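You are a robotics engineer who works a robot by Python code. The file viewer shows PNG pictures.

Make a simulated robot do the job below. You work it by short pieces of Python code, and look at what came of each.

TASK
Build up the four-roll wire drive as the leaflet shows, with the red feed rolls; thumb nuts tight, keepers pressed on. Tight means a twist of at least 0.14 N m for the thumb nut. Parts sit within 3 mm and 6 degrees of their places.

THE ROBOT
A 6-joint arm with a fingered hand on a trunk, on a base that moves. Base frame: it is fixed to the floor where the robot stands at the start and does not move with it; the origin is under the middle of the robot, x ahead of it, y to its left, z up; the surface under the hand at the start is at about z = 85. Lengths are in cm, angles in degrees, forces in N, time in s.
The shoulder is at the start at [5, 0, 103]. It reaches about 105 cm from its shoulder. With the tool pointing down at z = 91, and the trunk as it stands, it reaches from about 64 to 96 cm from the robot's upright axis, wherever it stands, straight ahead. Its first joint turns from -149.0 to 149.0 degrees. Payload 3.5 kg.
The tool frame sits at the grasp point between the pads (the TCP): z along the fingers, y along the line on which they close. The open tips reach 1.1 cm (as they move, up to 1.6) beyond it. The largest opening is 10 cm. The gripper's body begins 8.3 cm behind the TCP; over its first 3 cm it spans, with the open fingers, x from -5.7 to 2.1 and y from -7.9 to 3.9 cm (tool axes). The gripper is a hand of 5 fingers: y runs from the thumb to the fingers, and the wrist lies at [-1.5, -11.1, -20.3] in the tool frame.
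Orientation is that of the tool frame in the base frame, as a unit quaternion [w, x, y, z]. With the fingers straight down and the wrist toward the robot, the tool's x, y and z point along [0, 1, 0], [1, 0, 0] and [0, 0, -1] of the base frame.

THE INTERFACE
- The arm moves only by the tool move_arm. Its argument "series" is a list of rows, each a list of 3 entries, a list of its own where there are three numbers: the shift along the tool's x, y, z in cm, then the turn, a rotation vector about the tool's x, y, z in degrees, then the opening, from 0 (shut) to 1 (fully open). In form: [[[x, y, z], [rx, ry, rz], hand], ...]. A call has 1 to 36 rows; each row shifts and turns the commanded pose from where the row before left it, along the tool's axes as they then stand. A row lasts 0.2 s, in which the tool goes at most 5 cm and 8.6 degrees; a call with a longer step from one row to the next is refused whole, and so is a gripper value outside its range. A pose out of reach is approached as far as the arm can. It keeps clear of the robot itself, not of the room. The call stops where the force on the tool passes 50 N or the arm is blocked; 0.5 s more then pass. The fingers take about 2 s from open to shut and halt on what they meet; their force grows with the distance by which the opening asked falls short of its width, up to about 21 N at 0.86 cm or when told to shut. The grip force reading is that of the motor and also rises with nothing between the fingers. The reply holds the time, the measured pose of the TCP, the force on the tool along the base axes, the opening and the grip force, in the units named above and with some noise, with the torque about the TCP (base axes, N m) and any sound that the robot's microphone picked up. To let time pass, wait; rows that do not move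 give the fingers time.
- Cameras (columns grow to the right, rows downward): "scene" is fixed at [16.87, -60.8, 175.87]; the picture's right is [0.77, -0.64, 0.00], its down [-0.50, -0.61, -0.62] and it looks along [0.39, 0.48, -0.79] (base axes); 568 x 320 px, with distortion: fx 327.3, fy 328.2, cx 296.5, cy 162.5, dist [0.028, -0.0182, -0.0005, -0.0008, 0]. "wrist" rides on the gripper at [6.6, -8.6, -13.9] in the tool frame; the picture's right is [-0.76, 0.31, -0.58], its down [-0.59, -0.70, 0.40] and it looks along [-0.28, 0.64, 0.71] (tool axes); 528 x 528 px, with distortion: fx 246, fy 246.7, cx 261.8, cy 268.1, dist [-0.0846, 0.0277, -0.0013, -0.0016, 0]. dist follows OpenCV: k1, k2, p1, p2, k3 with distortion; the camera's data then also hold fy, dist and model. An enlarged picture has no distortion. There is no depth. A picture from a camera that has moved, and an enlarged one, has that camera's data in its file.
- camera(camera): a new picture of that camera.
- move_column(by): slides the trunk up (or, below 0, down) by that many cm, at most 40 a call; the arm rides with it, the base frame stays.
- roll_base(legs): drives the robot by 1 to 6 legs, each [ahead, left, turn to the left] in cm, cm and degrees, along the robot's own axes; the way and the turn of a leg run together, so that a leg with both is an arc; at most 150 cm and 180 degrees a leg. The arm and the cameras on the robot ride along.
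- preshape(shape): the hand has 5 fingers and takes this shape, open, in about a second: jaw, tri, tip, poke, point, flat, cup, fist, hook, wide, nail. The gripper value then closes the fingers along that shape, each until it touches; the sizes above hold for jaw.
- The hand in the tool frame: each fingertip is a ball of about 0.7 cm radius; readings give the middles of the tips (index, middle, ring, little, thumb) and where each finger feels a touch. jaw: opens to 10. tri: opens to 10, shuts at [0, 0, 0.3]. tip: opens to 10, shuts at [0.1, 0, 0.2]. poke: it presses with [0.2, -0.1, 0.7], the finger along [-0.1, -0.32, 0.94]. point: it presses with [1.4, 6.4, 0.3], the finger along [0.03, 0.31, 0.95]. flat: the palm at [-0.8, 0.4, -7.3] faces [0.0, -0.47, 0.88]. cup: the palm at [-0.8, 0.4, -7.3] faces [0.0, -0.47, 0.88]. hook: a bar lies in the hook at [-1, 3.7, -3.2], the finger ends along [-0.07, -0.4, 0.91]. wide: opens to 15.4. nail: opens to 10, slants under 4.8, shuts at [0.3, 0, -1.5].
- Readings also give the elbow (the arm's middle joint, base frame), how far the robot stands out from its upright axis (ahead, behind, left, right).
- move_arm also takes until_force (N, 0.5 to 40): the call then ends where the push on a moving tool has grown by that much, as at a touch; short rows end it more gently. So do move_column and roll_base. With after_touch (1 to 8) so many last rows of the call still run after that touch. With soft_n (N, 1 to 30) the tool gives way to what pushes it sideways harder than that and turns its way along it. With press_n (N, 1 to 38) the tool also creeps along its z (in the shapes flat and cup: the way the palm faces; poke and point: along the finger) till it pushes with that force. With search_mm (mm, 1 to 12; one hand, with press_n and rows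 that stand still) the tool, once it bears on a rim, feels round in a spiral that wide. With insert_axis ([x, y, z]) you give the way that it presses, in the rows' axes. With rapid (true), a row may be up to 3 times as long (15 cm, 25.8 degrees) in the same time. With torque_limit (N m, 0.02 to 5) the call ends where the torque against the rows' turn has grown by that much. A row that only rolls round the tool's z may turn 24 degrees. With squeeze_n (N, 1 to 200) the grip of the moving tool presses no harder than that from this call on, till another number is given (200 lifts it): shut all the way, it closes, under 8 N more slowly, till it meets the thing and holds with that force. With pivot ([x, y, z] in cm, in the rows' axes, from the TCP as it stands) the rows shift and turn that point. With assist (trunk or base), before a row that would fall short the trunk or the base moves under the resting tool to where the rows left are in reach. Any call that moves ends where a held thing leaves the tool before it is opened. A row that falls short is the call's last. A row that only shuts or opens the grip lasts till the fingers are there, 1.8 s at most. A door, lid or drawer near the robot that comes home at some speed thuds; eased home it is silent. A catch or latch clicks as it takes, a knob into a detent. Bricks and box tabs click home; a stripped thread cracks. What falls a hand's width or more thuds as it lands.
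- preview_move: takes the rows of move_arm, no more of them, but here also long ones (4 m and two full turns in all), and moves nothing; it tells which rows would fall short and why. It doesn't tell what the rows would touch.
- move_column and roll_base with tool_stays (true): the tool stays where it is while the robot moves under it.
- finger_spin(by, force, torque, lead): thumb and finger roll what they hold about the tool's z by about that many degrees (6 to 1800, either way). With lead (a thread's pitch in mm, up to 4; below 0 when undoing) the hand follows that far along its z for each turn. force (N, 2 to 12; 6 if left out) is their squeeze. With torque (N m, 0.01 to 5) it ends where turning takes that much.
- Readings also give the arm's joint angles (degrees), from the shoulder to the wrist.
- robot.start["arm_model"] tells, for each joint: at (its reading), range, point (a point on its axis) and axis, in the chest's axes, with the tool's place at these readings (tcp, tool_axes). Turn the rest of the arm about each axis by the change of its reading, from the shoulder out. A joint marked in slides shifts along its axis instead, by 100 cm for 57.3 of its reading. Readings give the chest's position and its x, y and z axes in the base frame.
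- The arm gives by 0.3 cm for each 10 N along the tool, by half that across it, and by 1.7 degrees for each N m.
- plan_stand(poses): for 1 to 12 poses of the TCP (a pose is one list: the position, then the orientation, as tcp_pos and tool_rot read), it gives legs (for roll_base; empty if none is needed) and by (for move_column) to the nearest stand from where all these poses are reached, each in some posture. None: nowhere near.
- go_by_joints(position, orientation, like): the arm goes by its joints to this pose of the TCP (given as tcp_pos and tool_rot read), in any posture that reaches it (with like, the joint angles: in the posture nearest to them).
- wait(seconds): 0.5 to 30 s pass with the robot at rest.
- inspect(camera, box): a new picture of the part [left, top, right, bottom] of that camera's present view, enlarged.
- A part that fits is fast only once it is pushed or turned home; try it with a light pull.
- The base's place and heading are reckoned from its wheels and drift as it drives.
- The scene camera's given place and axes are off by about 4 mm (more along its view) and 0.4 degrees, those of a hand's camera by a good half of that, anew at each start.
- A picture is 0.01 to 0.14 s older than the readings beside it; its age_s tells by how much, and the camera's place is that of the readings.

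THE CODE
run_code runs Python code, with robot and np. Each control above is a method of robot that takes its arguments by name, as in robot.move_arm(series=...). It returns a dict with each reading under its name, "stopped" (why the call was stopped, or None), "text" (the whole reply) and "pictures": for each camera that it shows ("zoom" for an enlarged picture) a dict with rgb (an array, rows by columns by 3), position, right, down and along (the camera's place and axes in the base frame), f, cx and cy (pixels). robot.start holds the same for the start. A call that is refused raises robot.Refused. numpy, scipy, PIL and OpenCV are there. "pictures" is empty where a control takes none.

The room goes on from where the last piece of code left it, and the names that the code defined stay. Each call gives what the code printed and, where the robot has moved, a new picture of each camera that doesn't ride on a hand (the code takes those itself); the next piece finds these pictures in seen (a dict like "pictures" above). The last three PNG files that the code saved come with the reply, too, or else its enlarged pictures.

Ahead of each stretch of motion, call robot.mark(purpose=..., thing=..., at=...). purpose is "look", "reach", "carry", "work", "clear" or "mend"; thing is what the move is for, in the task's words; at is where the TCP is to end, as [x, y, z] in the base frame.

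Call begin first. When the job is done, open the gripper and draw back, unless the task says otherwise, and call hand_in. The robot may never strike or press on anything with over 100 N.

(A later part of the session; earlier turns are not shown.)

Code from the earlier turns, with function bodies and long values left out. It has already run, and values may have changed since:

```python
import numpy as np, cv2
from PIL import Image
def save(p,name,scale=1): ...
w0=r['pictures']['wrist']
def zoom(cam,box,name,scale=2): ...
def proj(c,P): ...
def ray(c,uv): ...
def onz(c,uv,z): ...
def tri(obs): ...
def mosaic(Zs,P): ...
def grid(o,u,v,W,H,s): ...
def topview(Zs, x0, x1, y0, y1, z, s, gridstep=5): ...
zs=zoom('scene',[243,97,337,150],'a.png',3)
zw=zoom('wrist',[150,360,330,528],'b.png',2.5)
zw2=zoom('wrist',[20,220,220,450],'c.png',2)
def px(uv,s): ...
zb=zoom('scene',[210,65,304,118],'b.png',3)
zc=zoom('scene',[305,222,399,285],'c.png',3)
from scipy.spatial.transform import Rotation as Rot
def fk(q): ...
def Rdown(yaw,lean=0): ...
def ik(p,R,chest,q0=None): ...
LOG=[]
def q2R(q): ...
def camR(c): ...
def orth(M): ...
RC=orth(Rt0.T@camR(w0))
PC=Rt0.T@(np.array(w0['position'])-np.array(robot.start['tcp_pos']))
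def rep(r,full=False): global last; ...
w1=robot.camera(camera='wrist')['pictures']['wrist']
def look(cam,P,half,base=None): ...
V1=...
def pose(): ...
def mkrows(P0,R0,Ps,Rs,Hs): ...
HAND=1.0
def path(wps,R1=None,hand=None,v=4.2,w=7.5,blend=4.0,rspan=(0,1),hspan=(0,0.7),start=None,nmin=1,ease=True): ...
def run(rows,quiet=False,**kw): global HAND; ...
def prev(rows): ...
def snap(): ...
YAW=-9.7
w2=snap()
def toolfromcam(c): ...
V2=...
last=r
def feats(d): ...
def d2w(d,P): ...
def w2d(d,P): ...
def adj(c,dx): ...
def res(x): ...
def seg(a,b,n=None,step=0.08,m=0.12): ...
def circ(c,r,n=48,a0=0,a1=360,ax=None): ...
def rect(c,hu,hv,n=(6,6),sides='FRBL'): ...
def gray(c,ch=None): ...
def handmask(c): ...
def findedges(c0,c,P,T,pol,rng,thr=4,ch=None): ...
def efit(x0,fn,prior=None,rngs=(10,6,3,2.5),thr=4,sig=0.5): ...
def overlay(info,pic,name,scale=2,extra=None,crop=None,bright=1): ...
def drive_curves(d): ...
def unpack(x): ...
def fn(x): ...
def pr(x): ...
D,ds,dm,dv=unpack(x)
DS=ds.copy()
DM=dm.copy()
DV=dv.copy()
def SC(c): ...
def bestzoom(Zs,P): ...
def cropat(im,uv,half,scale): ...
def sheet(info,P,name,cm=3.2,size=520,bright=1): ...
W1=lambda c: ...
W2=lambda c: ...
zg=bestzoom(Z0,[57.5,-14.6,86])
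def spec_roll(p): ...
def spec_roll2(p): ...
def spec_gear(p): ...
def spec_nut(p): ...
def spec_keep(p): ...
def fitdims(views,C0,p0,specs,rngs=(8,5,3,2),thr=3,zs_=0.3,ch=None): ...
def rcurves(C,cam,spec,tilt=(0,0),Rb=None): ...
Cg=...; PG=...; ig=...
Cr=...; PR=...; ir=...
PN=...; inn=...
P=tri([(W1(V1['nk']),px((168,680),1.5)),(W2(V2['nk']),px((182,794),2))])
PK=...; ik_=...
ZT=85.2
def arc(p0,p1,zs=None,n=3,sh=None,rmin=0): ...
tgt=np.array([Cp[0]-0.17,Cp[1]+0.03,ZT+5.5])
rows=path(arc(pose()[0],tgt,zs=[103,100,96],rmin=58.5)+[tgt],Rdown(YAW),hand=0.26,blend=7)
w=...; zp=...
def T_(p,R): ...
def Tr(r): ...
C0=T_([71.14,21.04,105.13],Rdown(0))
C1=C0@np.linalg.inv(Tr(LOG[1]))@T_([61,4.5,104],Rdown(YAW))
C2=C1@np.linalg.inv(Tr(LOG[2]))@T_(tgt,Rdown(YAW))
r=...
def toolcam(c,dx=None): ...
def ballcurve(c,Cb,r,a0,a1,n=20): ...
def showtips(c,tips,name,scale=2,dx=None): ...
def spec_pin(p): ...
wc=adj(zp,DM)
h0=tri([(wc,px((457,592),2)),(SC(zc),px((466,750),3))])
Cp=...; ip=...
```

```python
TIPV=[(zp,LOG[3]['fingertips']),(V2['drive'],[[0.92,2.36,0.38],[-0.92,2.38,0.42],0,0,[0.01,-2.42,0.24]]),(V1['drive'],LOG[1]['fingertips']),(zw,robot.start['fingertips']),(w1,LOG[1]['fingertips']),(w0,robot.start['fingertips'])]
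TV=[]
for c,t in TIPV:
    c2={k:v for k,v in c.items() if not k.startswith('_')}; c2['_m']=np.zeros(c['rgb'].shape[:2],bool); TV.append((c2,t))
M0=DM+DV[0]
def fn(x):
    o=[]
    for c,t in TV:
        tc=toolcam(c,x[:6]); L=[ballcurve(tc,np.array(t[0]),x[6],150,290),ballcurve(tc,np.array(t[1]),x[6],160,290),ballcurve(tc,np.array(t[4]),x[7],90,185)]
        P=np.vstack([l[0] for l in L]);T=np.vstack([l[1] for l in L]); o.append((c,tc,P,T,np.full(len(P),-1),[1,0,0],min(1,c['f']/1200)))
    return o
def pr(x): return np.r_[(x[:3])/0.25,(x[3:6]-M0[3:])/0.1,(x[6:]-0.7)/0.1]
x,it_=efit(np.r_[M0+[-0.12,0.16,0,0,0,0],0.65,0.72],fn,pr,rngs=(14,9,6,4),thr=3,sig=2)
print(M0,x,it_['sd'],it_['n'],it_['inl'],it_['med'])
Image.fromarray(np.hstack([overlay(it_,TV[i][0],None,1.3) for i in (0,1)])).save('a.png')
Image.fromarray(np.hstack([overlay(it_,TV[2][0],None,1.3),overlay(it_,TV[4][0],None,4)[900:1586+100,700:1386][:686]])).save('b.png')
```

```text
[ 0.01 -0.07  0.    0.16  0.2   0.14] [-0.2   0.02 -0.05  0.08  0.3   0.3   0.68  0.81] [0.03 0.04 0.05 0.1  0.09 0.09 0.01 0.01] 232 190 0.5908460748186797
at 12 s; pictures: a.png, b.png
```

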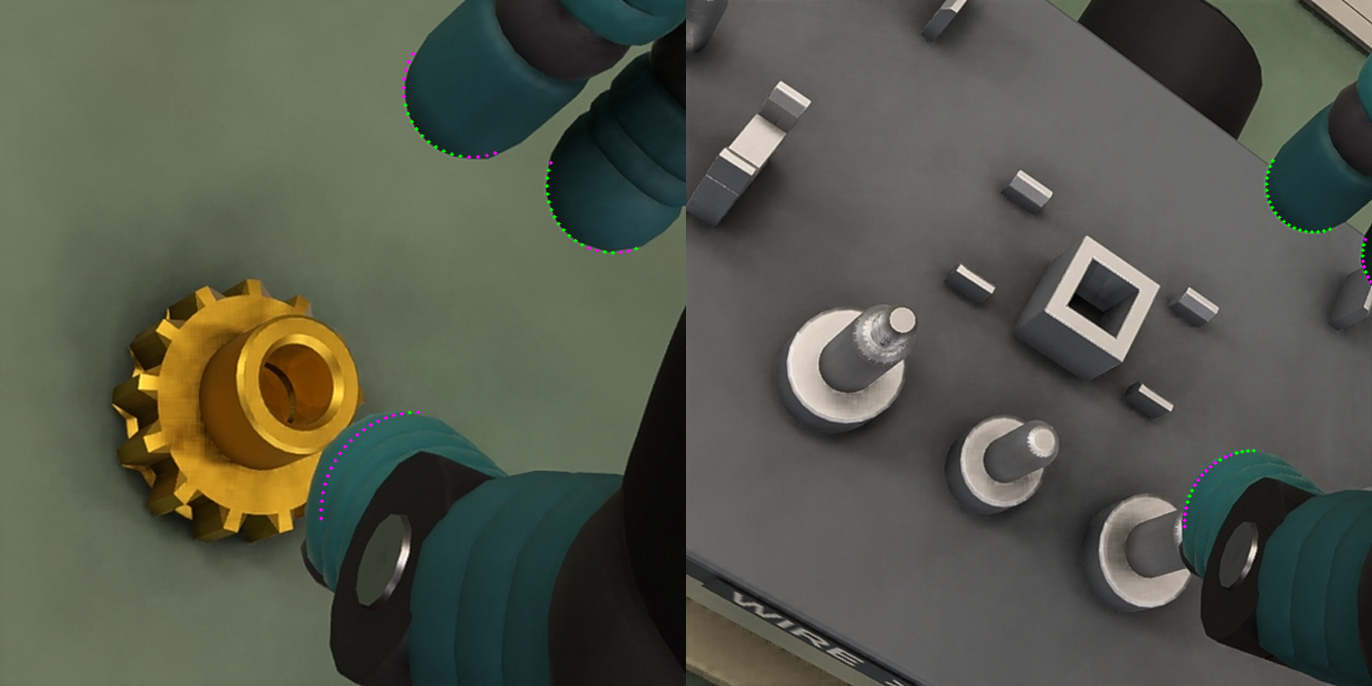

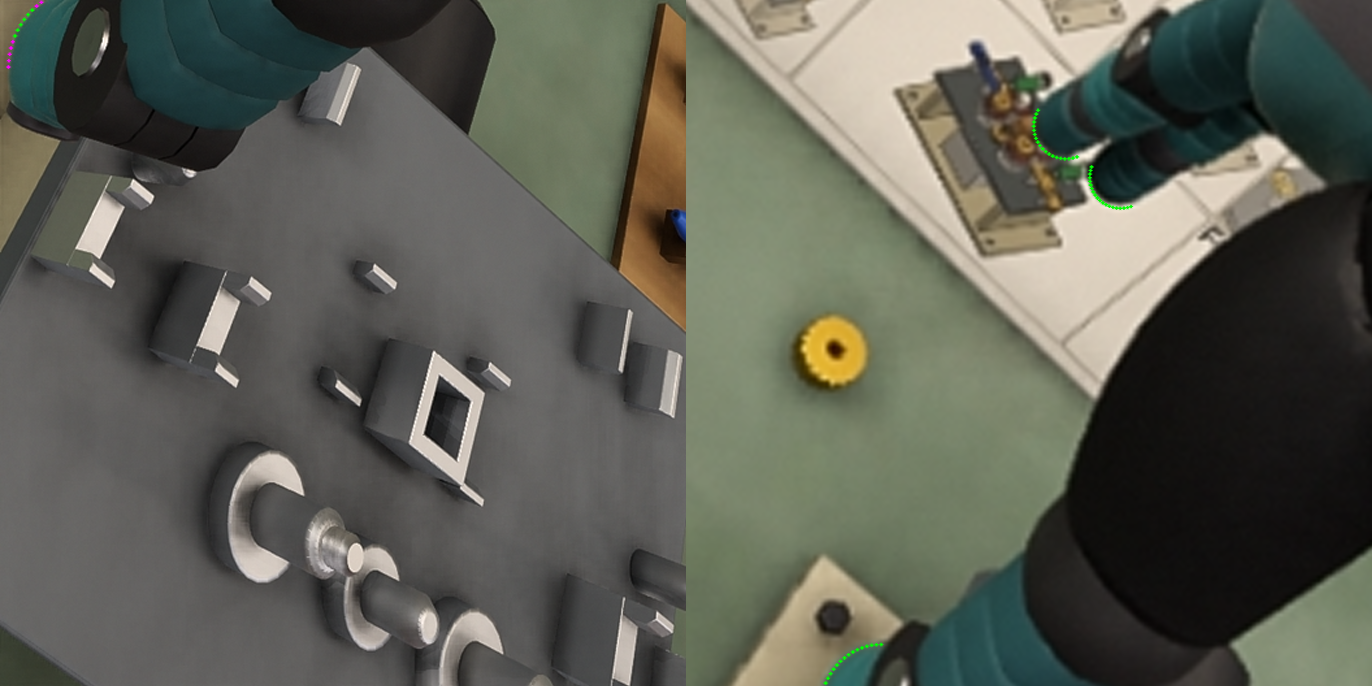

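```python
MNT=np.r_[0.8*x[:3]+0.2*M0[:3],0.6*x[3:6]+0.4*M0[3:]]
def wcam(c,T=None,dx=None):
    T=c['T'] if T is None else T
    tc=toolcam(c,MNT); o=dict(tc); o['position']=T[:3,:3]@tc['position']+T[:3,3]
    for k in ('right','down','along'): o[k]=T[:3,:3]@tc[k]
    return o if dx is None else adj(o,dx)
zw['T']=zw2['T']=w0['T']=Tr(robot.start)
for c in list(V1.values())+[w1]: c['T']=Tr(LOG[1])
for c in list(V2.values())+[w2]: c['T']=Tr(LOG[2])
zp['T']=Tr(LOG[3])
_look=look
def snap():
    c=robot.camera(camera='wrist')['pictures']['wrist']; c['T']=Tr(last); return c
def look(cam,P,half,base=None):
    c=_look(cam,P,half,base)
    if cam=='wrist': c['T']=Tr(last)
    return c
views=[('S',zs),(0,zw),(1,V1['drive']),(2,V2['drive']),(2,V2['left'])]
def unpack(x):
    d=dict(D); d.update(zip(['x','y','z','yaw'],x[:4])); return d,x[4:10],x[10:13],x[13:37].reshape(-1,6),x[37:]
def fn(x):
    d,ds,dr,dv,e=unpack(x);P,T,pol=drive_curves(d); m=np.r_[0,0,0,dr]
    o=[(c,adj(c,ds) if vid=='S' else wcam(c,dx=dv[vid]+m),P,T,pol) for vid,c in views]
    Cp_=np.r_[e[:2],e[2]];cw=wcam(zp,dx=dv[3]+m);cs=adj(zc,ds)
    o.append((zp,cw,*rcurves(Cp_,cw,[('top',0.739,1.75,0),('near',1.21,.837,1,100),('near',.735,.837,-1,80)]),[1,0,0],2))
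    o.append((zc,cs,*rcurves(Cp_,cs,[('near',1.215,.837,1,80),('far',1.215,.837,1,60)]),[1,0,0]))
    Cg_=np.r_[e[3:5],e[2]]
    for c,cc in ((zg,adj(zg,ds)),(V2['gearA'],wcam(V2['gearA'],dx=dv[2]+m))): o.append((c,cc,*rcurves(Cg_,cc,spec_gear(dict(PG,h=e[5],hd=e[5]-1.16)))))
    Cr_=np.r_[e[6:8],e[2]]
    for c,cc in ((zb,adj(zb,ds)),(V1['roll'],wcam(V1['roll'],dx=dv[1]+m))): o.append((c,cc,*rcurves(Cr_,cc,spec_roll(dict(PR,h=e[8]))),[0,1,0]))
    return o
def pr(x):
    d,ds,dr,dv,e=unpack(x)
    return np.r_[ds/[.4,.4,.6,.4,.4,.4],dr/0.1,(dv/[.06,.06,.06,.1,.1,.1]).ravel(),(e[5]-2.0)/0.05,(e[8]-1.22)/0.05]
# start: move all by the mount change
sh=wcam(zw)['position']-adj(zw,DM+DV[0])['position']; print('shift',sh)
Rs=orth(camR(zs))
x0=np.r_[D['x']+sh[0],D['y']+sh[1],D['z']+sh[2],D['yaw'],DS[:3]+Rs.T@sh,DS[3:],np.zeros(27),Cp[:2]+sh[:2],ZT+sh[2],Cg[:2]+sh[:2],2.0,Cr[:2]+sh[:2],1.22]
xx,info=efit(x0,fn,pr,rngs=(9,6,4,3,2),thr=2.5)
Dq,dsq,dr,dvq,e=unpack(xx); print(xx[:4],dsq,dr,dvq,e,info['n'],info['inl'],info['med'],sep='\n')
Image.fromarray(np.hstack([overlay(info,V1['drive'],None,1.3),overlay(info,zp,None,1.3)])).save('a.png')
```

```text
shift [-0.14  0.1  -0.1 ]
[ 61.24   5.35  94.01 -10.02]
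[-0.67  0.4   0.81  0.1   0.07  0.22]
[-0.08 -0.02  0.01]
[[-0.03  0.01  0.01  0.03  0.01 -0.  ]
 [ 0.04  0.03 -0.02  0.02 -0.05  0.01]
 [-0.04 -0.03 -0.01 -0.14 -0.03  0.01]
 [ 0.04 -0.03  0.01  0.02  0.04 -0.02]]
[ 42.89 -40.97  85.07  56.84 -14.6    1.98  61.01  28.53   1.24]
1988
1979
0.1834638226131484
at 12 s; pictures: a.png
```

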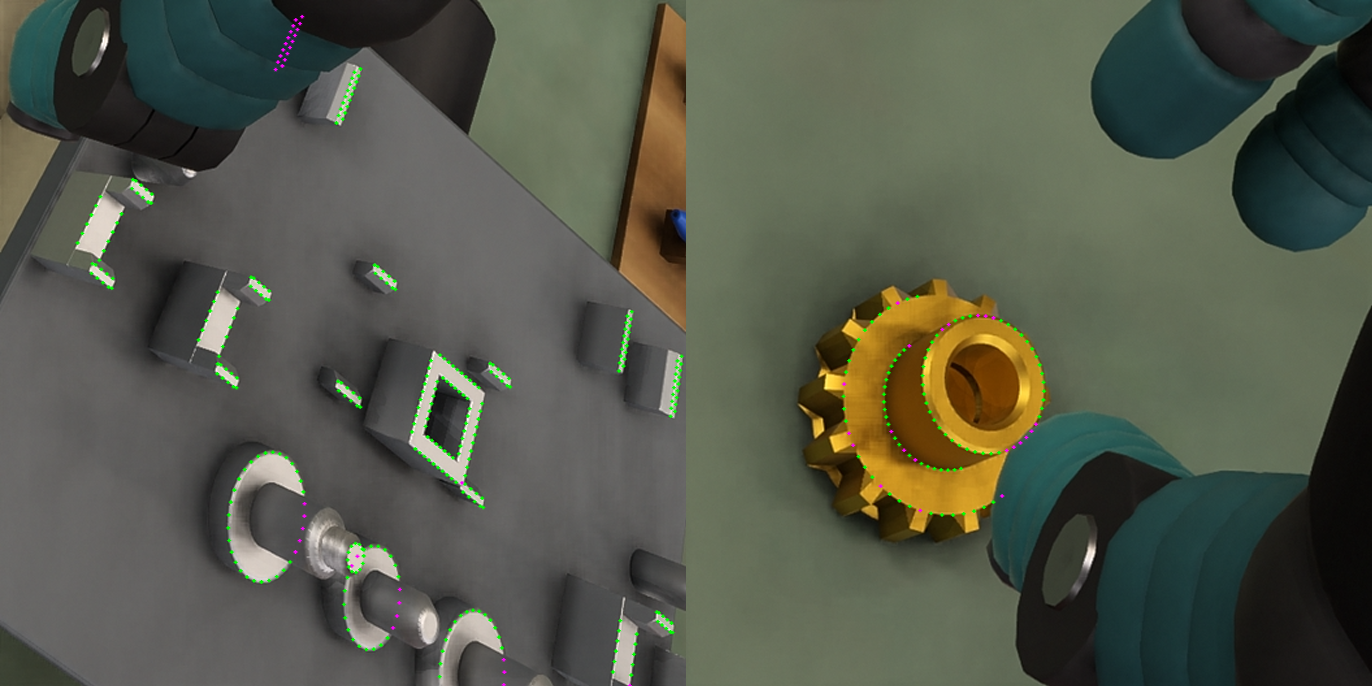

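```python
D=Dq; DS=dsq.copy(); MNT[3:]+=dr; ZT=85.05; YAW=-10.0
PG.update(h=1.98,hd=0.82); PR.update(h=1.23); PP=dict(rt=0.739,h=1.75,rr=1.21,hd=0.837,rh=0.735)
Cp=np.r_[e[:2],ZT]
def yv(yaw): return np.array([np.cos(np.radians(yaw)),np.sin(np.radians(yaw)),0])
def still(n,h=None): return [[[0,0,0],[0,0,0],HAND if h is None else h] for i in range(n)]
g=Cp-0.17*yv(YAW); g[2]=87.0
run(path([g],Rdown(YAW),hand=0.22,v=1.2,nmin=4),until_force=4); print(last['fingertips'])
c1=look('wrist',Cp+[0,0,1.2],44,wcam(snap())); save(c1,'a.png',1.5)
```

```text
t14.3 tcp [ 42.83 -41.28  87.02] yaw -10.1 z_ax [0.004, -0.002, -1.0] F [-0.9 -0.1 -0.1] w 2.12 gf 0.0 stop: None
   > joints allow a turn about the tool's z of: [10.0, -20.0]
[[0.87, 1.81, 0.41], [-0.93, 1.74, 0.41], [-2.28, -1.8, -4.08], [-3.41, -1.58, -4.93], [0.04, -2.01, 0.33]]
at 14 s; pictures: scene, a.png
```

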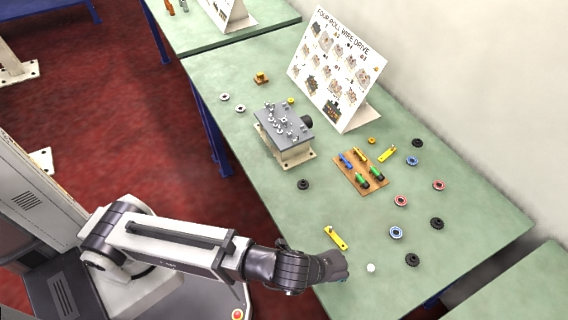

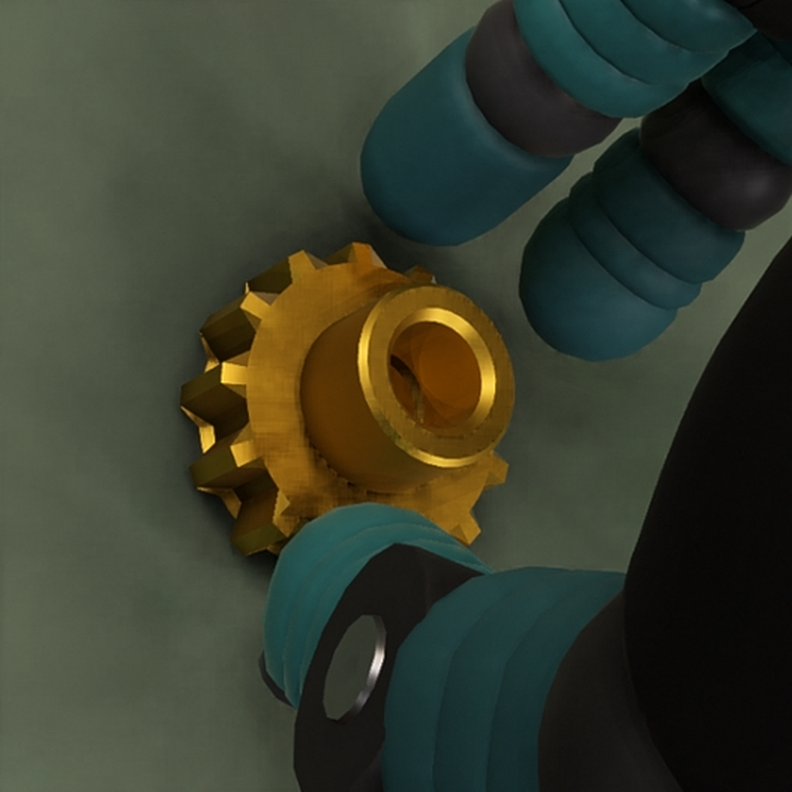

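```python
CMD=C2@np.linalg.inv(Tr(LOG[3]))@T_(g,Rdown(YAW))
print(CMD[:3,3],CMD[:3,2],Tr(last)[:3,3]-CMD[:3,3])
SPEC={'pinion':([('top',0.739,1.75,0),('near',1.21,.837,1,100),('near',.735,.837,-1,80)],[1,0,0]),
      'gear':(spec_gear(PG),None),'roll':(spec_roll(PR),[0,1,0])}
def locate(kind,pics,C0,zsd=0.05,tilt=0.01,rngs=(14,8,5,3,2),thr=2.5,cams=None,show='a.png',bright=1,cm=3.0):
    spec,ch=SPEC[kind]
    cams=cams or [wcam(c) if 'T' in c else SC(c) for c in pics]
    def fn(x): return [(c,cc,*rcurves(x[:3],cc,spec,x[3:5]),ch,1 if 'T' in c else 0.4) for c,cc in zip(pics,cams)]
    def pr(x): return np.r_[(x[:2]-C0[:2])/1.0,(x[2]-C0[2])/zsd,x[3:5]/tilt]
    x,info=efit(np.r_[C0,0,0],fn,pr,rngs,thr)
    print(kind,x[:3],'tilt',x[3:],'n',info['n'],info['inl'],'med %.2f'%info['med'],'sd',info['sd'][:3])
    if show: sheet(info,None,show,cm,560,bright)
    return x,info
x,_=locate('pinion',[c1],Cp,zsd=0.3)
print('in tool',np.linalg.inv(Tr(last))@np.r_[x[:3],1])
```

```text
[ 42.69 -41.24  87.07] [ 0. -0. -1.] [ 0.14 -0.04 -0.05]
pinion [ 42.83 -40.93  85.21] tilt [-0. -0.] n 76 76 med 0.23 sd [0.01 0.01 0.02]
in tool [ 0.35 -0.07  1.81  1.  ]
at 14 s; pictures: a.png
```

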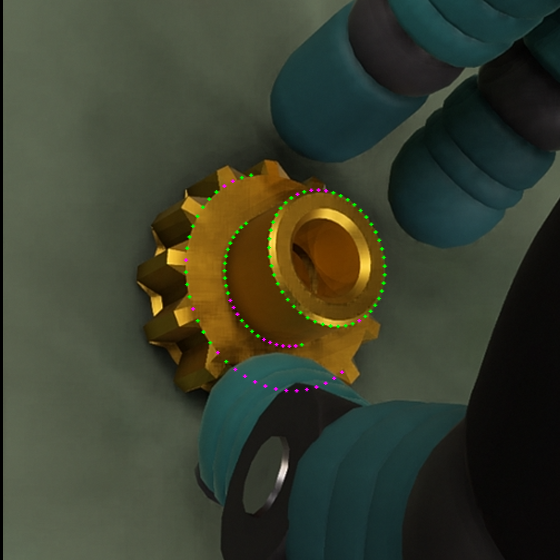

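```python
ERR=[]
def pose(): return CMD[:3,3].copy(),CMD[:3,:3].copy()
def run(rows,rebase=False,**kw):
    global HAND,CMD
    for i in range(0,len(rows),36):
        rs=rows[i:i+36]
        r=robot.move_arm(series=rs,**kw); HAND=rs[-1][2]; rep(r)
        if r['stopped'] or rebase or 'press_n' in kw or 'soft_n' in kw: CMD=Tr(r)
        else:
            for a,b,h in rs: CMD=CMD@T_(a,Rot.from_rotvec(np.radians(b)).as_matrix())
            er=Tr(r)[:3,3]-CMD[:3,3]; ea=np.degrees(Rot.from_matrix(Tr(r)[:3,:3]@CMD[:3,:3].T).as_rotvec()); ERR.append((CMD[:3,3].copy(),er,ea)); print('   read-cmd',er,ea)
        if r['stopped']: break
    return r
def tips(): 
    t=last['fingertips']; print('tips',t[0],t[1],t[4])
run([[[0.28,-0.1,0],[0,0,0],HAND]]+still(1)+still(1,0.0),squeeze_n=12); tips()
c2=look('wrist',Cp+[0,0,1.2],44,wcam(snap()))
x,_=locate('pinion',[c2],Cp,zsd=0.02)
print('in tool',np.linalg.inv(Tr(last))@np.r_[x[:3],1]); print(last['text'])
```

```text
t15.8 tcp [ 42.8  -41.09  87.11] yaw -10.1 z_ax [0.004, -0.002, -1.0] F [0.4 0.  1.9] w 0.83 gf 7.6 stop: None
   > mean force: [-0.08, 0.04, 0.15]
   > touch: [[0.68, 0.88, 0.47], [-0.32, 0.43, 0.31], -, -, [0.2, -0.34, 0.4]]
   > joints allow a turn about the tool's z of: [10.0, -20.0]
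   read-cmd [ 0.16 -0.14  0.04] [-0.   -0.18  0.12]
tips [0.92, 1.37, 0.47] [-0.91, 0.83, 0.34] [0.05, -0.96, 0.24]
pinion [ 42.8  -40.86  85.05] tilt [-0. -0.] n 21 21 med 0.39 sd [0.01 0.01 0.02]
in tool [ 0.23 -0.05  2.06  1.  ]
t: 15.8
tcp_pos: [42.8, -41.09, 87.11]
tool_rot: [0.002, 0.766, 0.642, 0.001]
force: [0.4, 0.0, 1.9]
mean force: [-0.08, 0.04, 0.15]
ft_torque: [0.0, 0.01, -0.01]
gripper_width: 0.83
gripper_force: 7.6
shape: tri
fingertips: [[0.92, 1.37, 0.47], [-0.91, 0.83, 0.34], [-2.33, -1.67, -4.33], [-3.24, -1.56, -5.03], [0.05, -0.96, 0.24]]
touch: [[0.68, 0.88, 0.47], [-0.32, 0.43, 0.31], -, -, [0.2, -0.34, 0.4]]
joint angles: [56.7, 104.0, 0.0, 1.1, 26.7, -77.9, -46.2]
elbow: [26.57, -32.59, 105.09]
joints allow a turn about the tool's z of: [10.0, -20.0]
trunk travel left (down, up): [-44.5, 26.5]
robot x, y, heading: [-0.08, -0.04, 0.0]
stands out: [47.3, 31.0, 31.0, 47.6]
chest position: [-0.19, -0.06, 95.22]
chest axes: [[1.0, 0.0, 0.0012], [0.0, 1.0, 0.0003], [-0.0012, -0.0003, 1.0]]
at 16 s; pictures: scene, a.png
```

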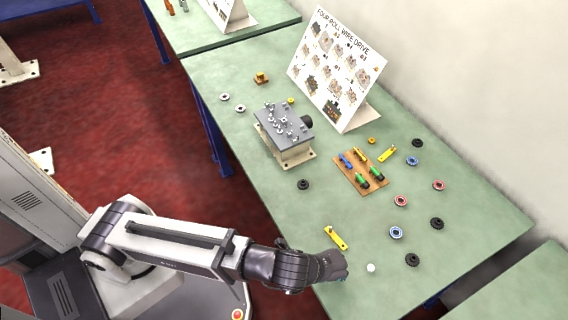

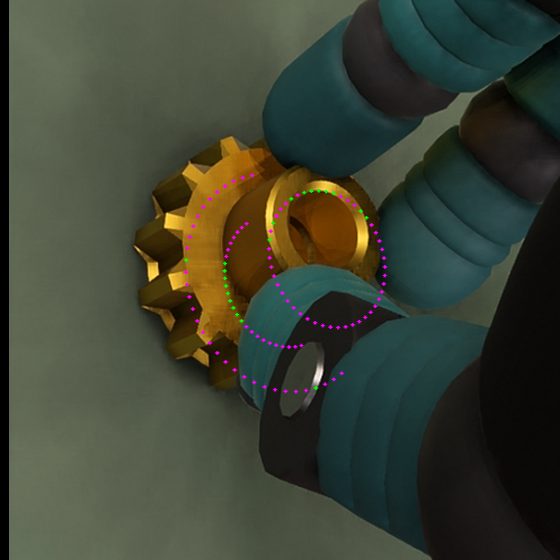

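```python
C0_=(Tr(last)@np.r_[0.33,0.3,2.05,1])[:3]
x,_=locate('pinion',[c2],C0_,zsd=0.1,tilt=5,rngs=(20,14,8,5,3,2),cm=2.2)
print('in tool',np.linalg.inv(Tr(last))@np.r_[x[:3],1]); save(c2,'b.png',2)
```

```text
pinion [ 43.16 -40.87  84.61] tilt [2.66 4.27] n 48 41 med 0.25 sd [0.02 0.02 0.05]
in tool [0.28 0.3  2.5  1.  ]
at 16 s; pictures: a.png, b.png
```

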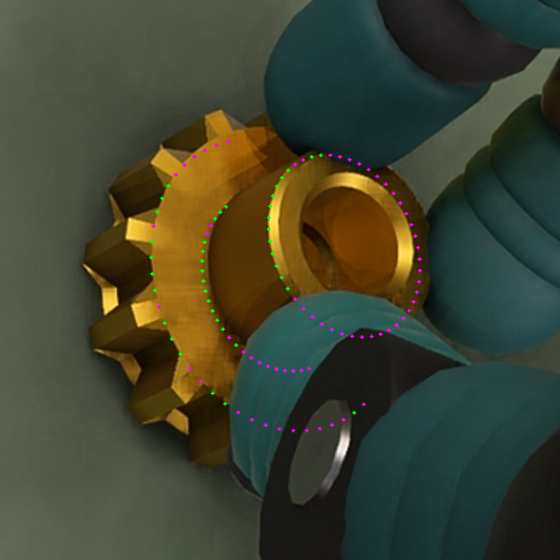

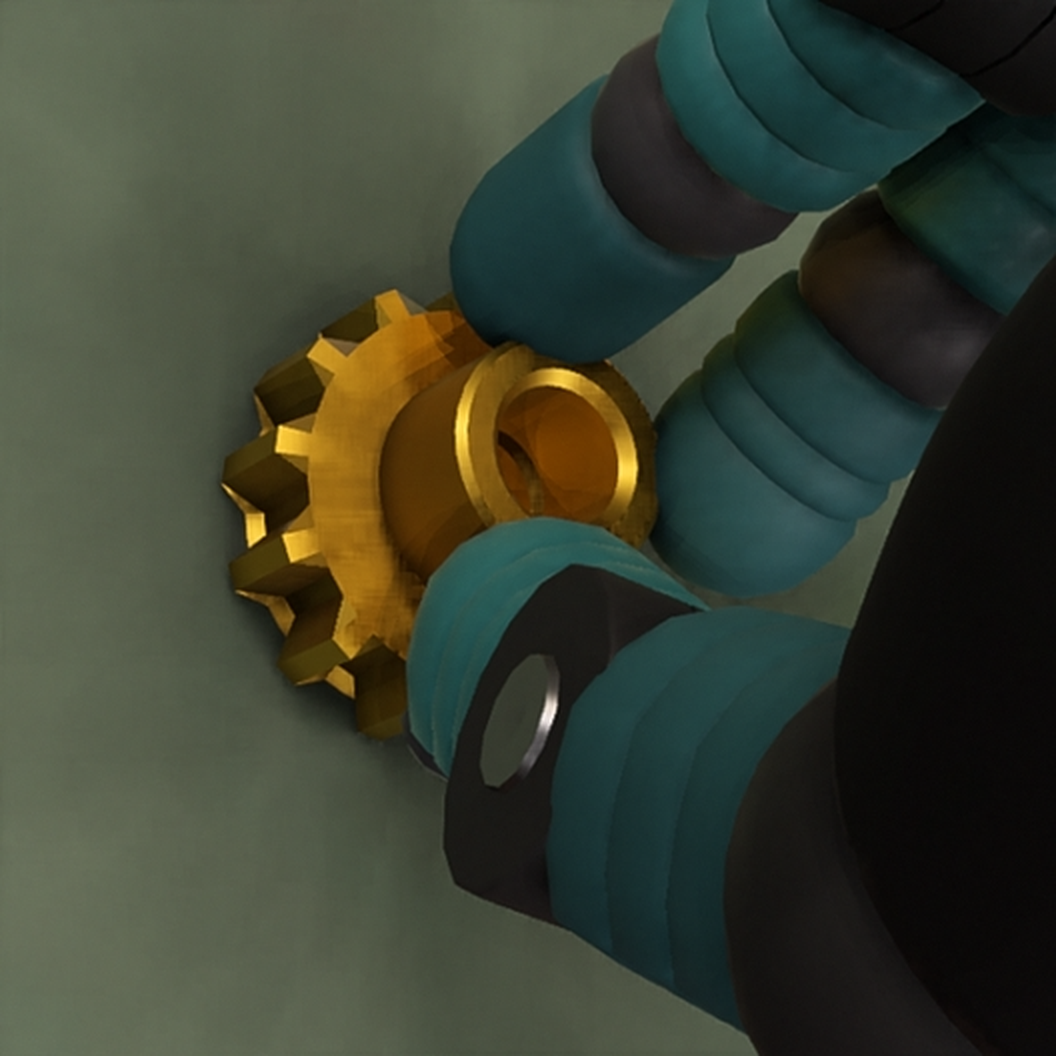

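```python
def spec_pin(p): return [('far',p['rb'],p['h']-p['cb'],-1,80),('near',p['rb']+p['cb'],p['h'],-1,70),('near',p['rh'],p['h']-0.05,1,70),('far',p['rh']-0.02,p['h']-0.02,0,70),('near',p['rr'],p['hd'],1,100),('near',p['rh'],p['hd'],-1,80)]
Cp2,PP,ip=fitdims([(zp,wcam(zp,dx=dvq[3]))],Cp,dict(rb=.44,cb=0.08,h=1.8,hd=.82,rr=1.21,rh=.745),spec_pin,zs_=0.005,rngs=(5,4,3,2),ch=[1,0,0])
SPEC['pinion']=(spec_pin(PP),[1,0,0])
def locate(kind,pics,C0,zsd=0.05,tilt=0.01,rngs=(14,8,5,3,2),thr=2.5,cams=None,show='a.png',bright=1,cm=3.0,starts=None,quiet=False):
    spec,ch=SPEC[kind]
    cams=cams or [wcam(c) if 'T' in c else SC(c) for c in pics]
    def fn(x): return [(c,cc,*rcurves(x[:3],cc,spec,x[3:5]),ch,1 if 'T' in c else 0.4) for c,cc in zip(pics,cams)]
    def pr(x): return np.r_[(x[:2]-C0[:2])/1.0,(x[2]-C0[2])/zsd,x[3:5]/tilt]
    best=None
    for s in (starts if starts is not None else [np.zeros(5)]):
        try: x,info=efit(np.r_[C0,0,0]+s,fn,pr,rngs,thr)
        except Exception as ex: continue
        sc=info['inl']-20*info['med']
        if best is None or sc>best[0]: best=(sc,x,info)
    _,x,info=best
    if not quiet: print(kind,x[:3],'tilt',x[3:],'n',info['n'],info['inl'],'of',sum(len(i[2]) for i in info['items']),'med %.2f'%info['med'],'sd',info['sd'])
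    if show: sheet(info,None,show,cm,560,bright)
    return x,info
rng_=np.random.default_rng(0)
x1,i1=locate('pinion',[c1],Cp,zsd=0.1,tilt=5,show=None)
x,i2=locate('pinion',[c2],C0_,zsd=0.1,tilt=8,starts=rng_.normal(size=(30,5))*[.15,.15,0.03,5,5],show=None)
print('in tool',np.linalg.inv(Tr(last))@np.r_[x[:3],1])
Image.fromarray(np.hstack([sheet(i,None,None,2,560) for i in (ip,i1,i2)])).save('a.png')
```

```text
[ 42.89 -40.97  85.05] {'rb': np.float64(0.44), 'cb': np.float64(0.069), 'h': np.float64(1.816), 'hd': np.float64(0.854), 'rr': np.float64(1.211), 'rh': np.float64(0.739)} 144 144 0.15
pinion [ 42.82 -40.94  85.17] tilt [-0.3   0.57] n 124 124 of 154 med 0.21 sd [0.01 0.01 0.02 0.15 0.2 ]
pinion [ 43.04 -40.71  85.11] tilt [-0.2   0.38] n 98 98 of 154 med 0.18 sd [0.01 0.01 0.02 0.16 0.22]
in tool [0.41 0.16 2.   1.  ]
at 16 s; pictures: a.png
```

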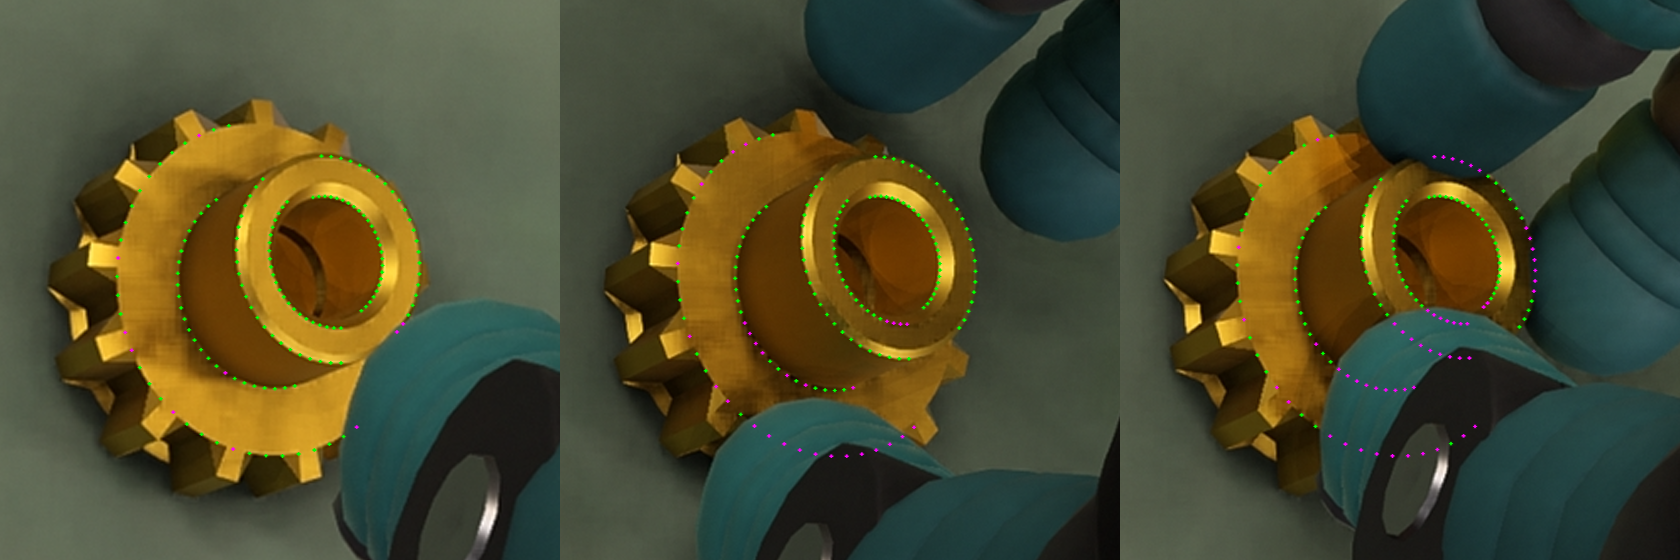

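```python
def over(uvh,off,yaw=None,R=None):
    "TCP position that puts the held point off (tool frame) at drive point uvh"
    R=Rdown(YAW if yaw is None else yaw) if R is None else R
    return d2w(D,uvh)-R@np.array(off,float)
def go(wps,R=None,hand=None,check=True,kw={},**k):
    rows=path(wps,R,hand,**k)
    if check:
        r=robot.preview_move(series=rows[:36])
        if 'every row is in reach' not in r['text']: print(len(rows),r['text']); raise RuntimeError('not in reach')
    return run(rows,**kw)
OFF=np.array([0.36,0.19,2.03])
t=over([0,0,3.7],OFF); robot.mark(purpose='carry',thing='pinion',at=over([0,0,0.8],OFF).tolist())
p0=pose()[0]
go([p0+[0,0,4]]+arc(p0,t,zs=[96,101.5,103.5],rmin=58.5)+[t+[0,0,3],t],Rdown(YAW),blend=5); tips()
w=snap(); wz=look('wrist',d2w(D,[0,0.5,3.5]),44,wcam(w)); ww=look('wrist',d2w(D,[-3,3,2]),100,wcam(w)); sz=look('scene',d2w(D,[0,1,3]),47)
save(wz,'a.png',1.5); save(ww,'b.png',1.5); save(sz,'c.png',2)
```

```text
t16.8 tcp [ 43.02 -40.85  89.22] yaw -10.1 z_ax [0.006, -0.0, -1.0] F [-0.8 -0.5 -0.2] w 0.0 gf 8.6 stop: stopped in row 3: the held thing left the tool; the commanded pose is now the measured one
   > joints allow a turn about the tool's z of: [10.0, -20.0]
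   > stopped in row 3: the held thing left the tool; the commanded pose is now the measured one
tips [0.87, 0.56, 0.23] [-0.96, 0.39, 0.43] [0.16, -0.47, 0.39]
at 17 s; pictures: scene, a.png, b.png, c.png
```

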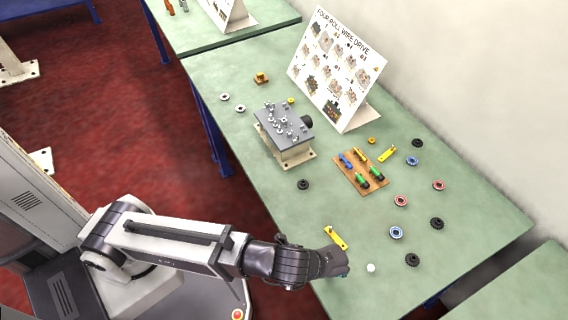

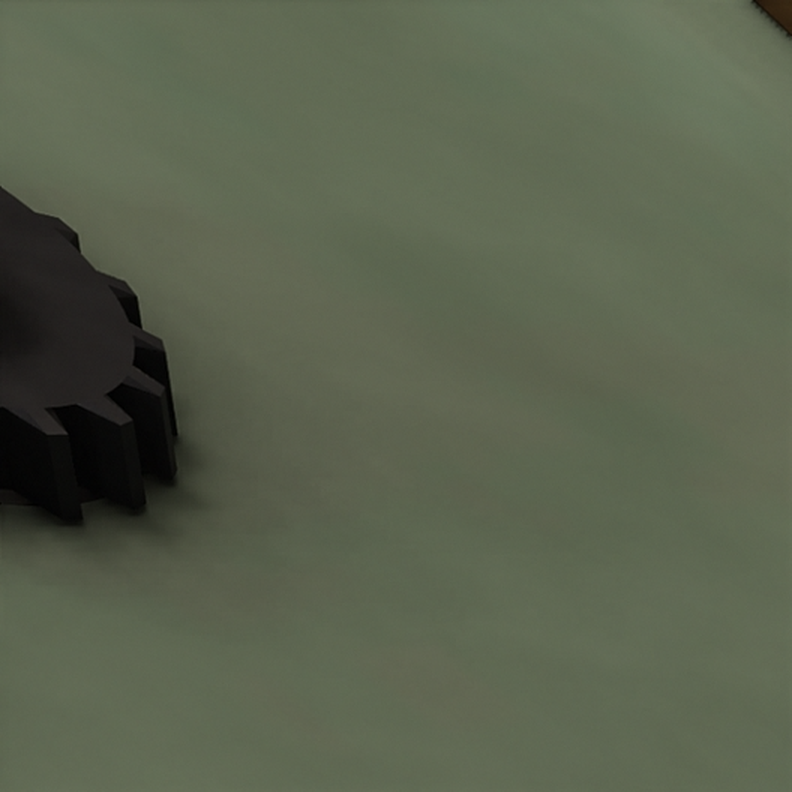

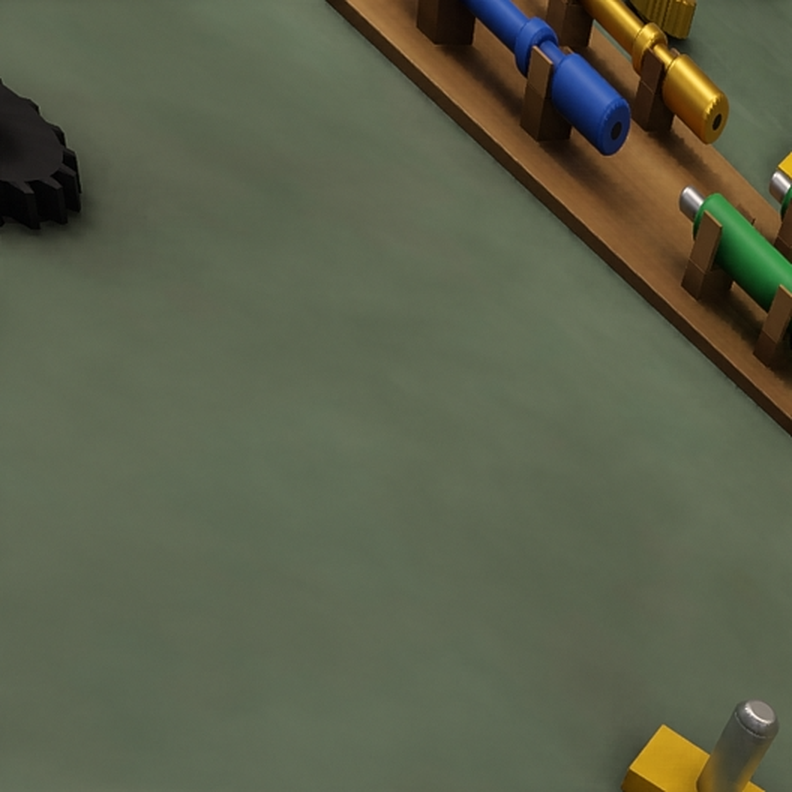

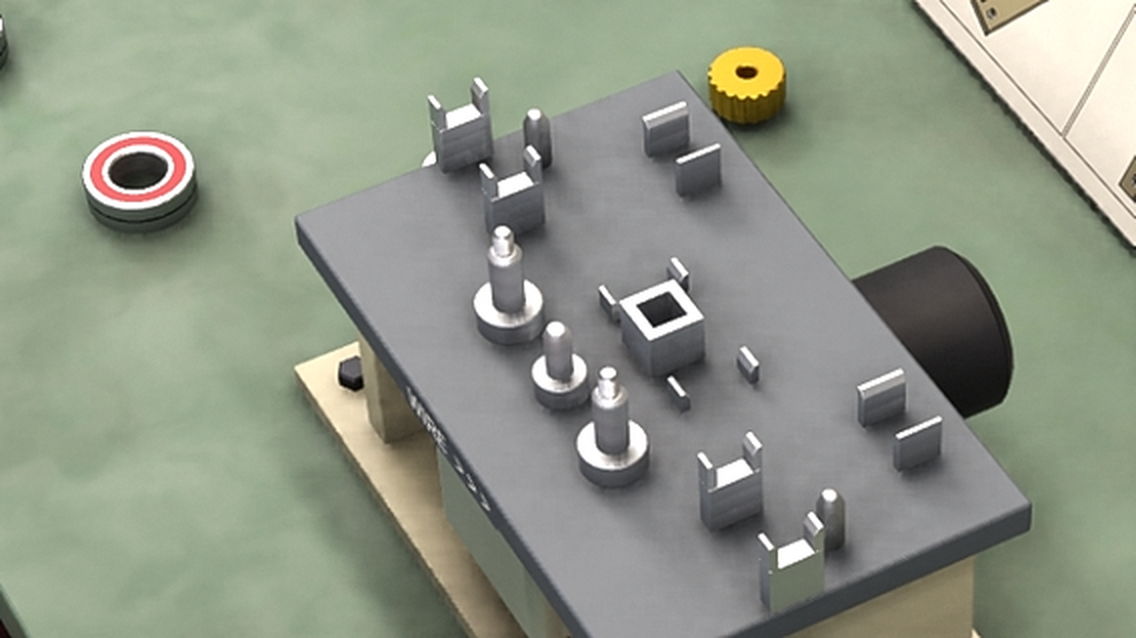

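```python
c3=look('wrist',C0_+[0,0,1.5],50,wcam(w)); save(c3,'b.png',2)
x,i2=locate('pinion',[c3],C0_,zsd=0.1,tilt=8,starts=rng_.normal(size=(20,5))*[.25,.25,0.03,2,2])
print(last['text'])
```

```text
pinion [ 43.15 -40.65  85.06] tilt [ 0.25 -0.12] n 116 116 of 154 med 0.16 sd [0.01 0.01 0.02 0.18 0.19]
t: 16.8
tcp_pos: [43.02, -40.85, 89.22]
tool_rot: [0.002, 0.766, 0.642, 0.002]
force: [-0.8, -0.5, -0.2]
ft_torque: [-0.04, 0.01, -0.03]
gripper_width: 0.0
gripper_force: 8.6
shape: tri
fingertips: [[0.87, 0.56, 0.23], [-0.96, 0.39, 0.43], [-2.33, -1.73, -4.12], [-3.24, -1.56, -5.03], [0.16, -0.47, 0.39]]
joint angles: [56.4, 106.3, 0.0, 1.5, 26.4, -79.8, -44.9]
elbow: [26.53, -32.23, 106.82]
joints allow a turn about the tool's z of: [10.0, -20.0]
trunk travel left (down, up): [-44.8, 26.2]
robot x, y, heading: [-0.08, -0.04, 0.0]
stands out: [47.1, 31.0, 31.0, 47.4]
chest position: [-0.19, -0.08, 95.22]
chest axes: [[1.0, 0.0001, 0.0013], [-0.0001, 1.0, 0.0004], [-0.0013, -0.0004, 1.0]]
stopped in row 3: the held thing left the tool; the commanded pose is now the measured one
at 17 s; pictures: b.png, a.png
```

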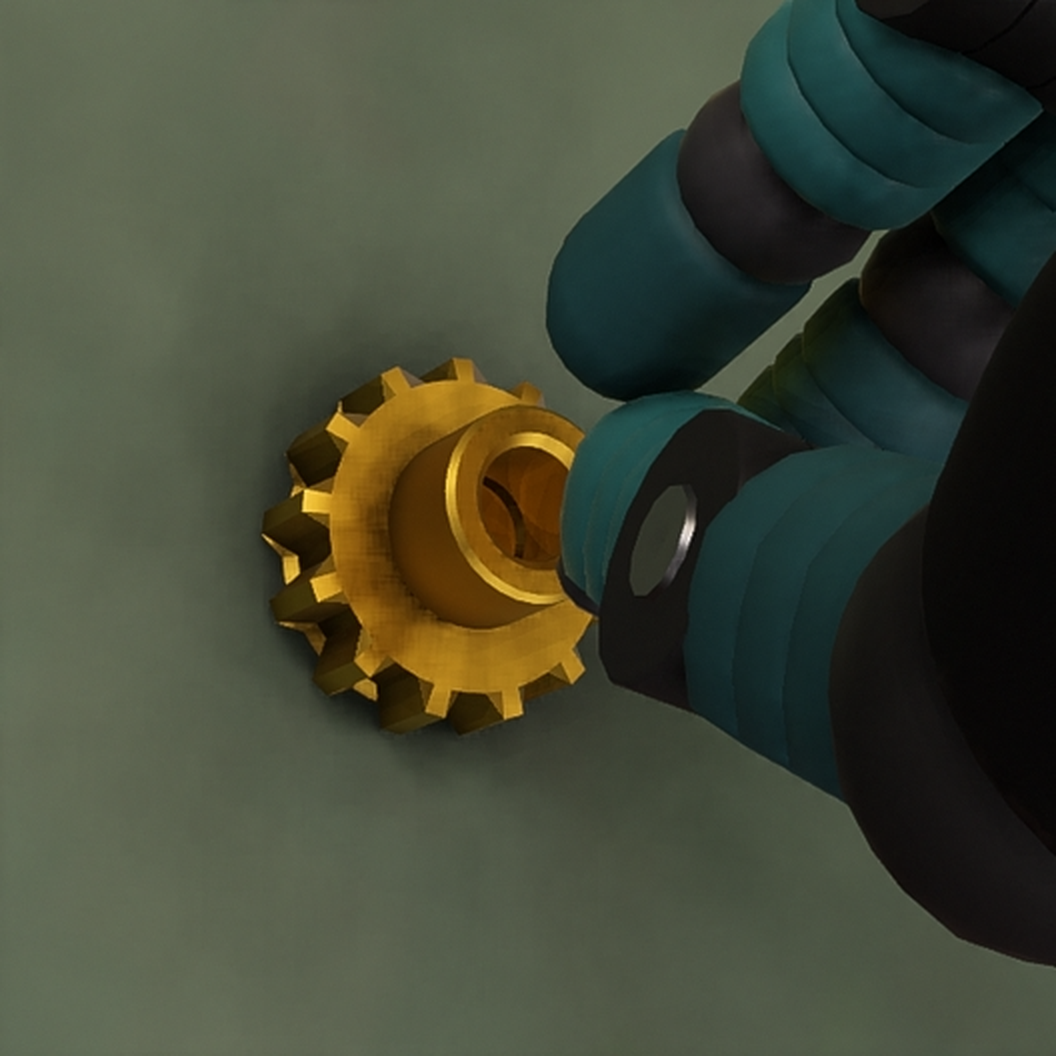

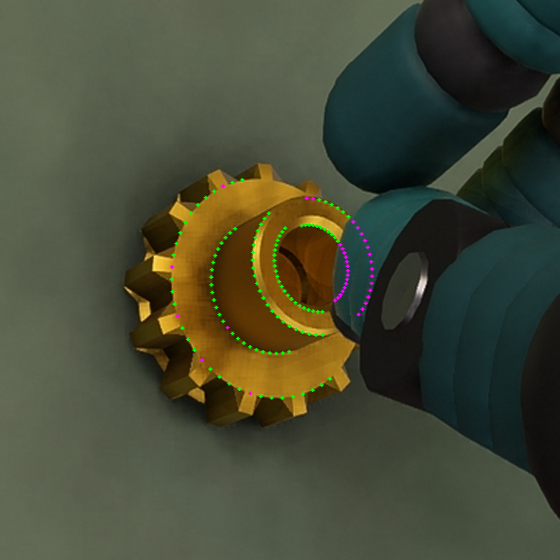

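```python
Cp=np.r_[x[:2],ZT]
robot.mark(purpose='mend',thing='pinion',at=[Cp[0],Cp[1],86.9])
rep(robot.preshape(shape='tip')); HAND=1.0; tips()
g=Cp+[0,0,3.3]-Rdown(YAW)@np.array([0.08,0,0])
go([g],Rdown(YAW),hand=0.21,nmin=6,hspan=(0,0.6)); tips(); print(last['fingertips'])
c4=look('wrist',Cp+[0,0,1.8],44,wcam(snap()))
x,i2=locate('pinion',[c4],Cp,zsd=0.03,starts=rng_.normal(size=(6,5))*[.1,.1,0,0,0])
print('in tool',np.linalg.inv(Tr(last))@np.r_[x[:3],1]); save(c4,'b.png',2)
```

```text
t17.7 tcp [ 43.03 -40.85  89.21] yaw -10.1 z_ax [0.004, -0.002, -1.0] F [ 0.2 -0.4 -0.8] w 9.8 gf 0.0 stop: None
tips [0.03, 5.45, 0.0] [-0.85, -1.2, -2.78] [0.0, -5.43, 0.32]
t20.0 tcp [ 43.24 -40.88  88.46] yaw -10.1 z_ax [0.004, -0.002, -1.0] F [ 0.1 -0.9  0.7] w 3.07 gf 0.0 stop: None
   > joints allow a turn about the tool's z of: [10.0, -20.0]
   read-cmd [ 0.1  -0.15  0.11] [-0.1  -0.24 -0.14]
tips [-0.01, 1.97, 0.45] [-0.85, -1.19, -3.31] [0.05, -2.62, 0.38]
[[-0.01, 1.97, 0.45], [-0.85, -1.19, -3.31], [-2.33, -1.73, -4.12], [-3.32, -1.6, -4.81], [0.05, -2.62, 0.38]]
pinion [ 43.19 -40.81  85.14] tilt [-0. -0.] n 133 133 of 154 med 0.16 sd [0.01 0.01 0.02 0.01 0.01]
in tool [ 0.06 -0.07  3.32  1.  ]
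at 20 s; pictures: scene, a.png, b.png
```

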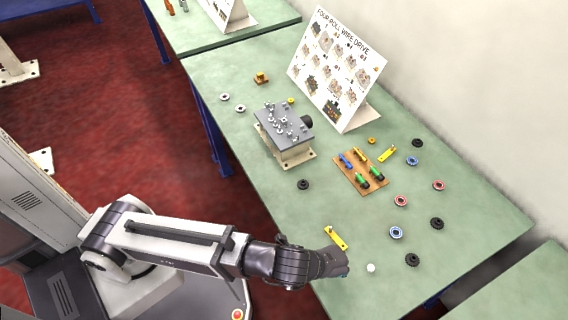

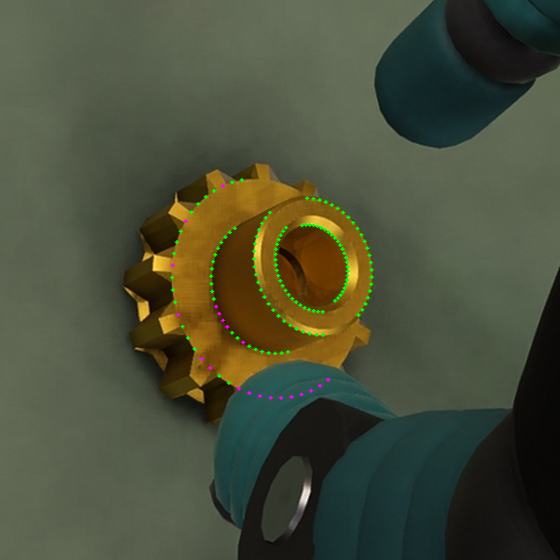

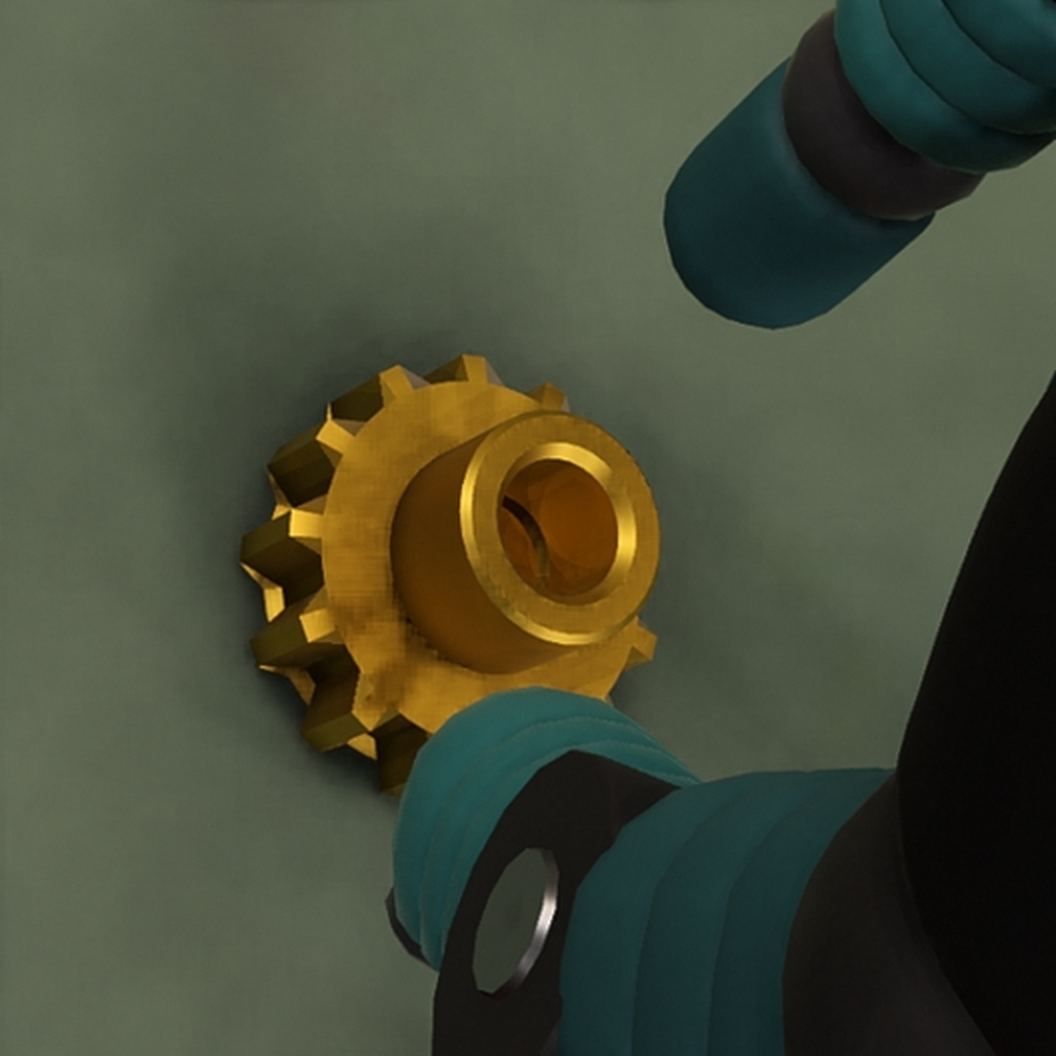

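```python
def down(dz_list,h=None,lat=(0,0)):
    tot=sum(dz_list); return [[[lat[0]*d/tot,lat[1]*d/tot,d],[0,0,0],HAND if h is None else h] for d in dz_list]
run(down([0.3,0.4,0.3,0.2],h=0.19)+down([0.1]*6,h=0.19),until_force=2); tips()
c5=look('wrist',Cp+[0,0,1.2],44,wcam(snap()))
x,i2=locate('pinion',[c5],Cp,zsd=0.03,tilt=3,starts=rng_.normal(size=(6,5))*[.1,.1,0,0,0])
print('in tool',np.linalg.inv(Tr(last))@np.r_[x[:3],1])
```

```text
t21.6 tcp [ 43.17 -40.67  87.46] yaw -10.1 z_ax [0.004, -0.002, -1.0] F [-0.4 -0.2  1. ] w 2.29 gf 5.6 stop: stopped in row 5: the force on the tool changed by as much as was asked; the commanded pose now lies on the row's line, as far along as the tool got
   > touch: [[0.04, 0.68, 0.75], -, -, -, [0.08, -0.6, 0.73]]
   > joints allow a turn about the tool's z of: [10.0, -20.0]
   > stopped in row 5: the force on the tool changed by as much as was asked; the commanded pose now lies on the row's line, as far along as the tool got
tips [0.24, 0.98, 0.21] [-0.92, -1.33, -3.43] [0.07, -0.84, 0.03]
pinion [ 43.14 -40.73  85.07] tilt [-0.35 -0.3 ] n 57 57 of 154 med 0.24 sd [0.02 0.01 0.02 0.3  0.57]
in tool [-0.06 -0.03  2.39  1.  ]
at 22 s; pictures: scene, a.png
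```

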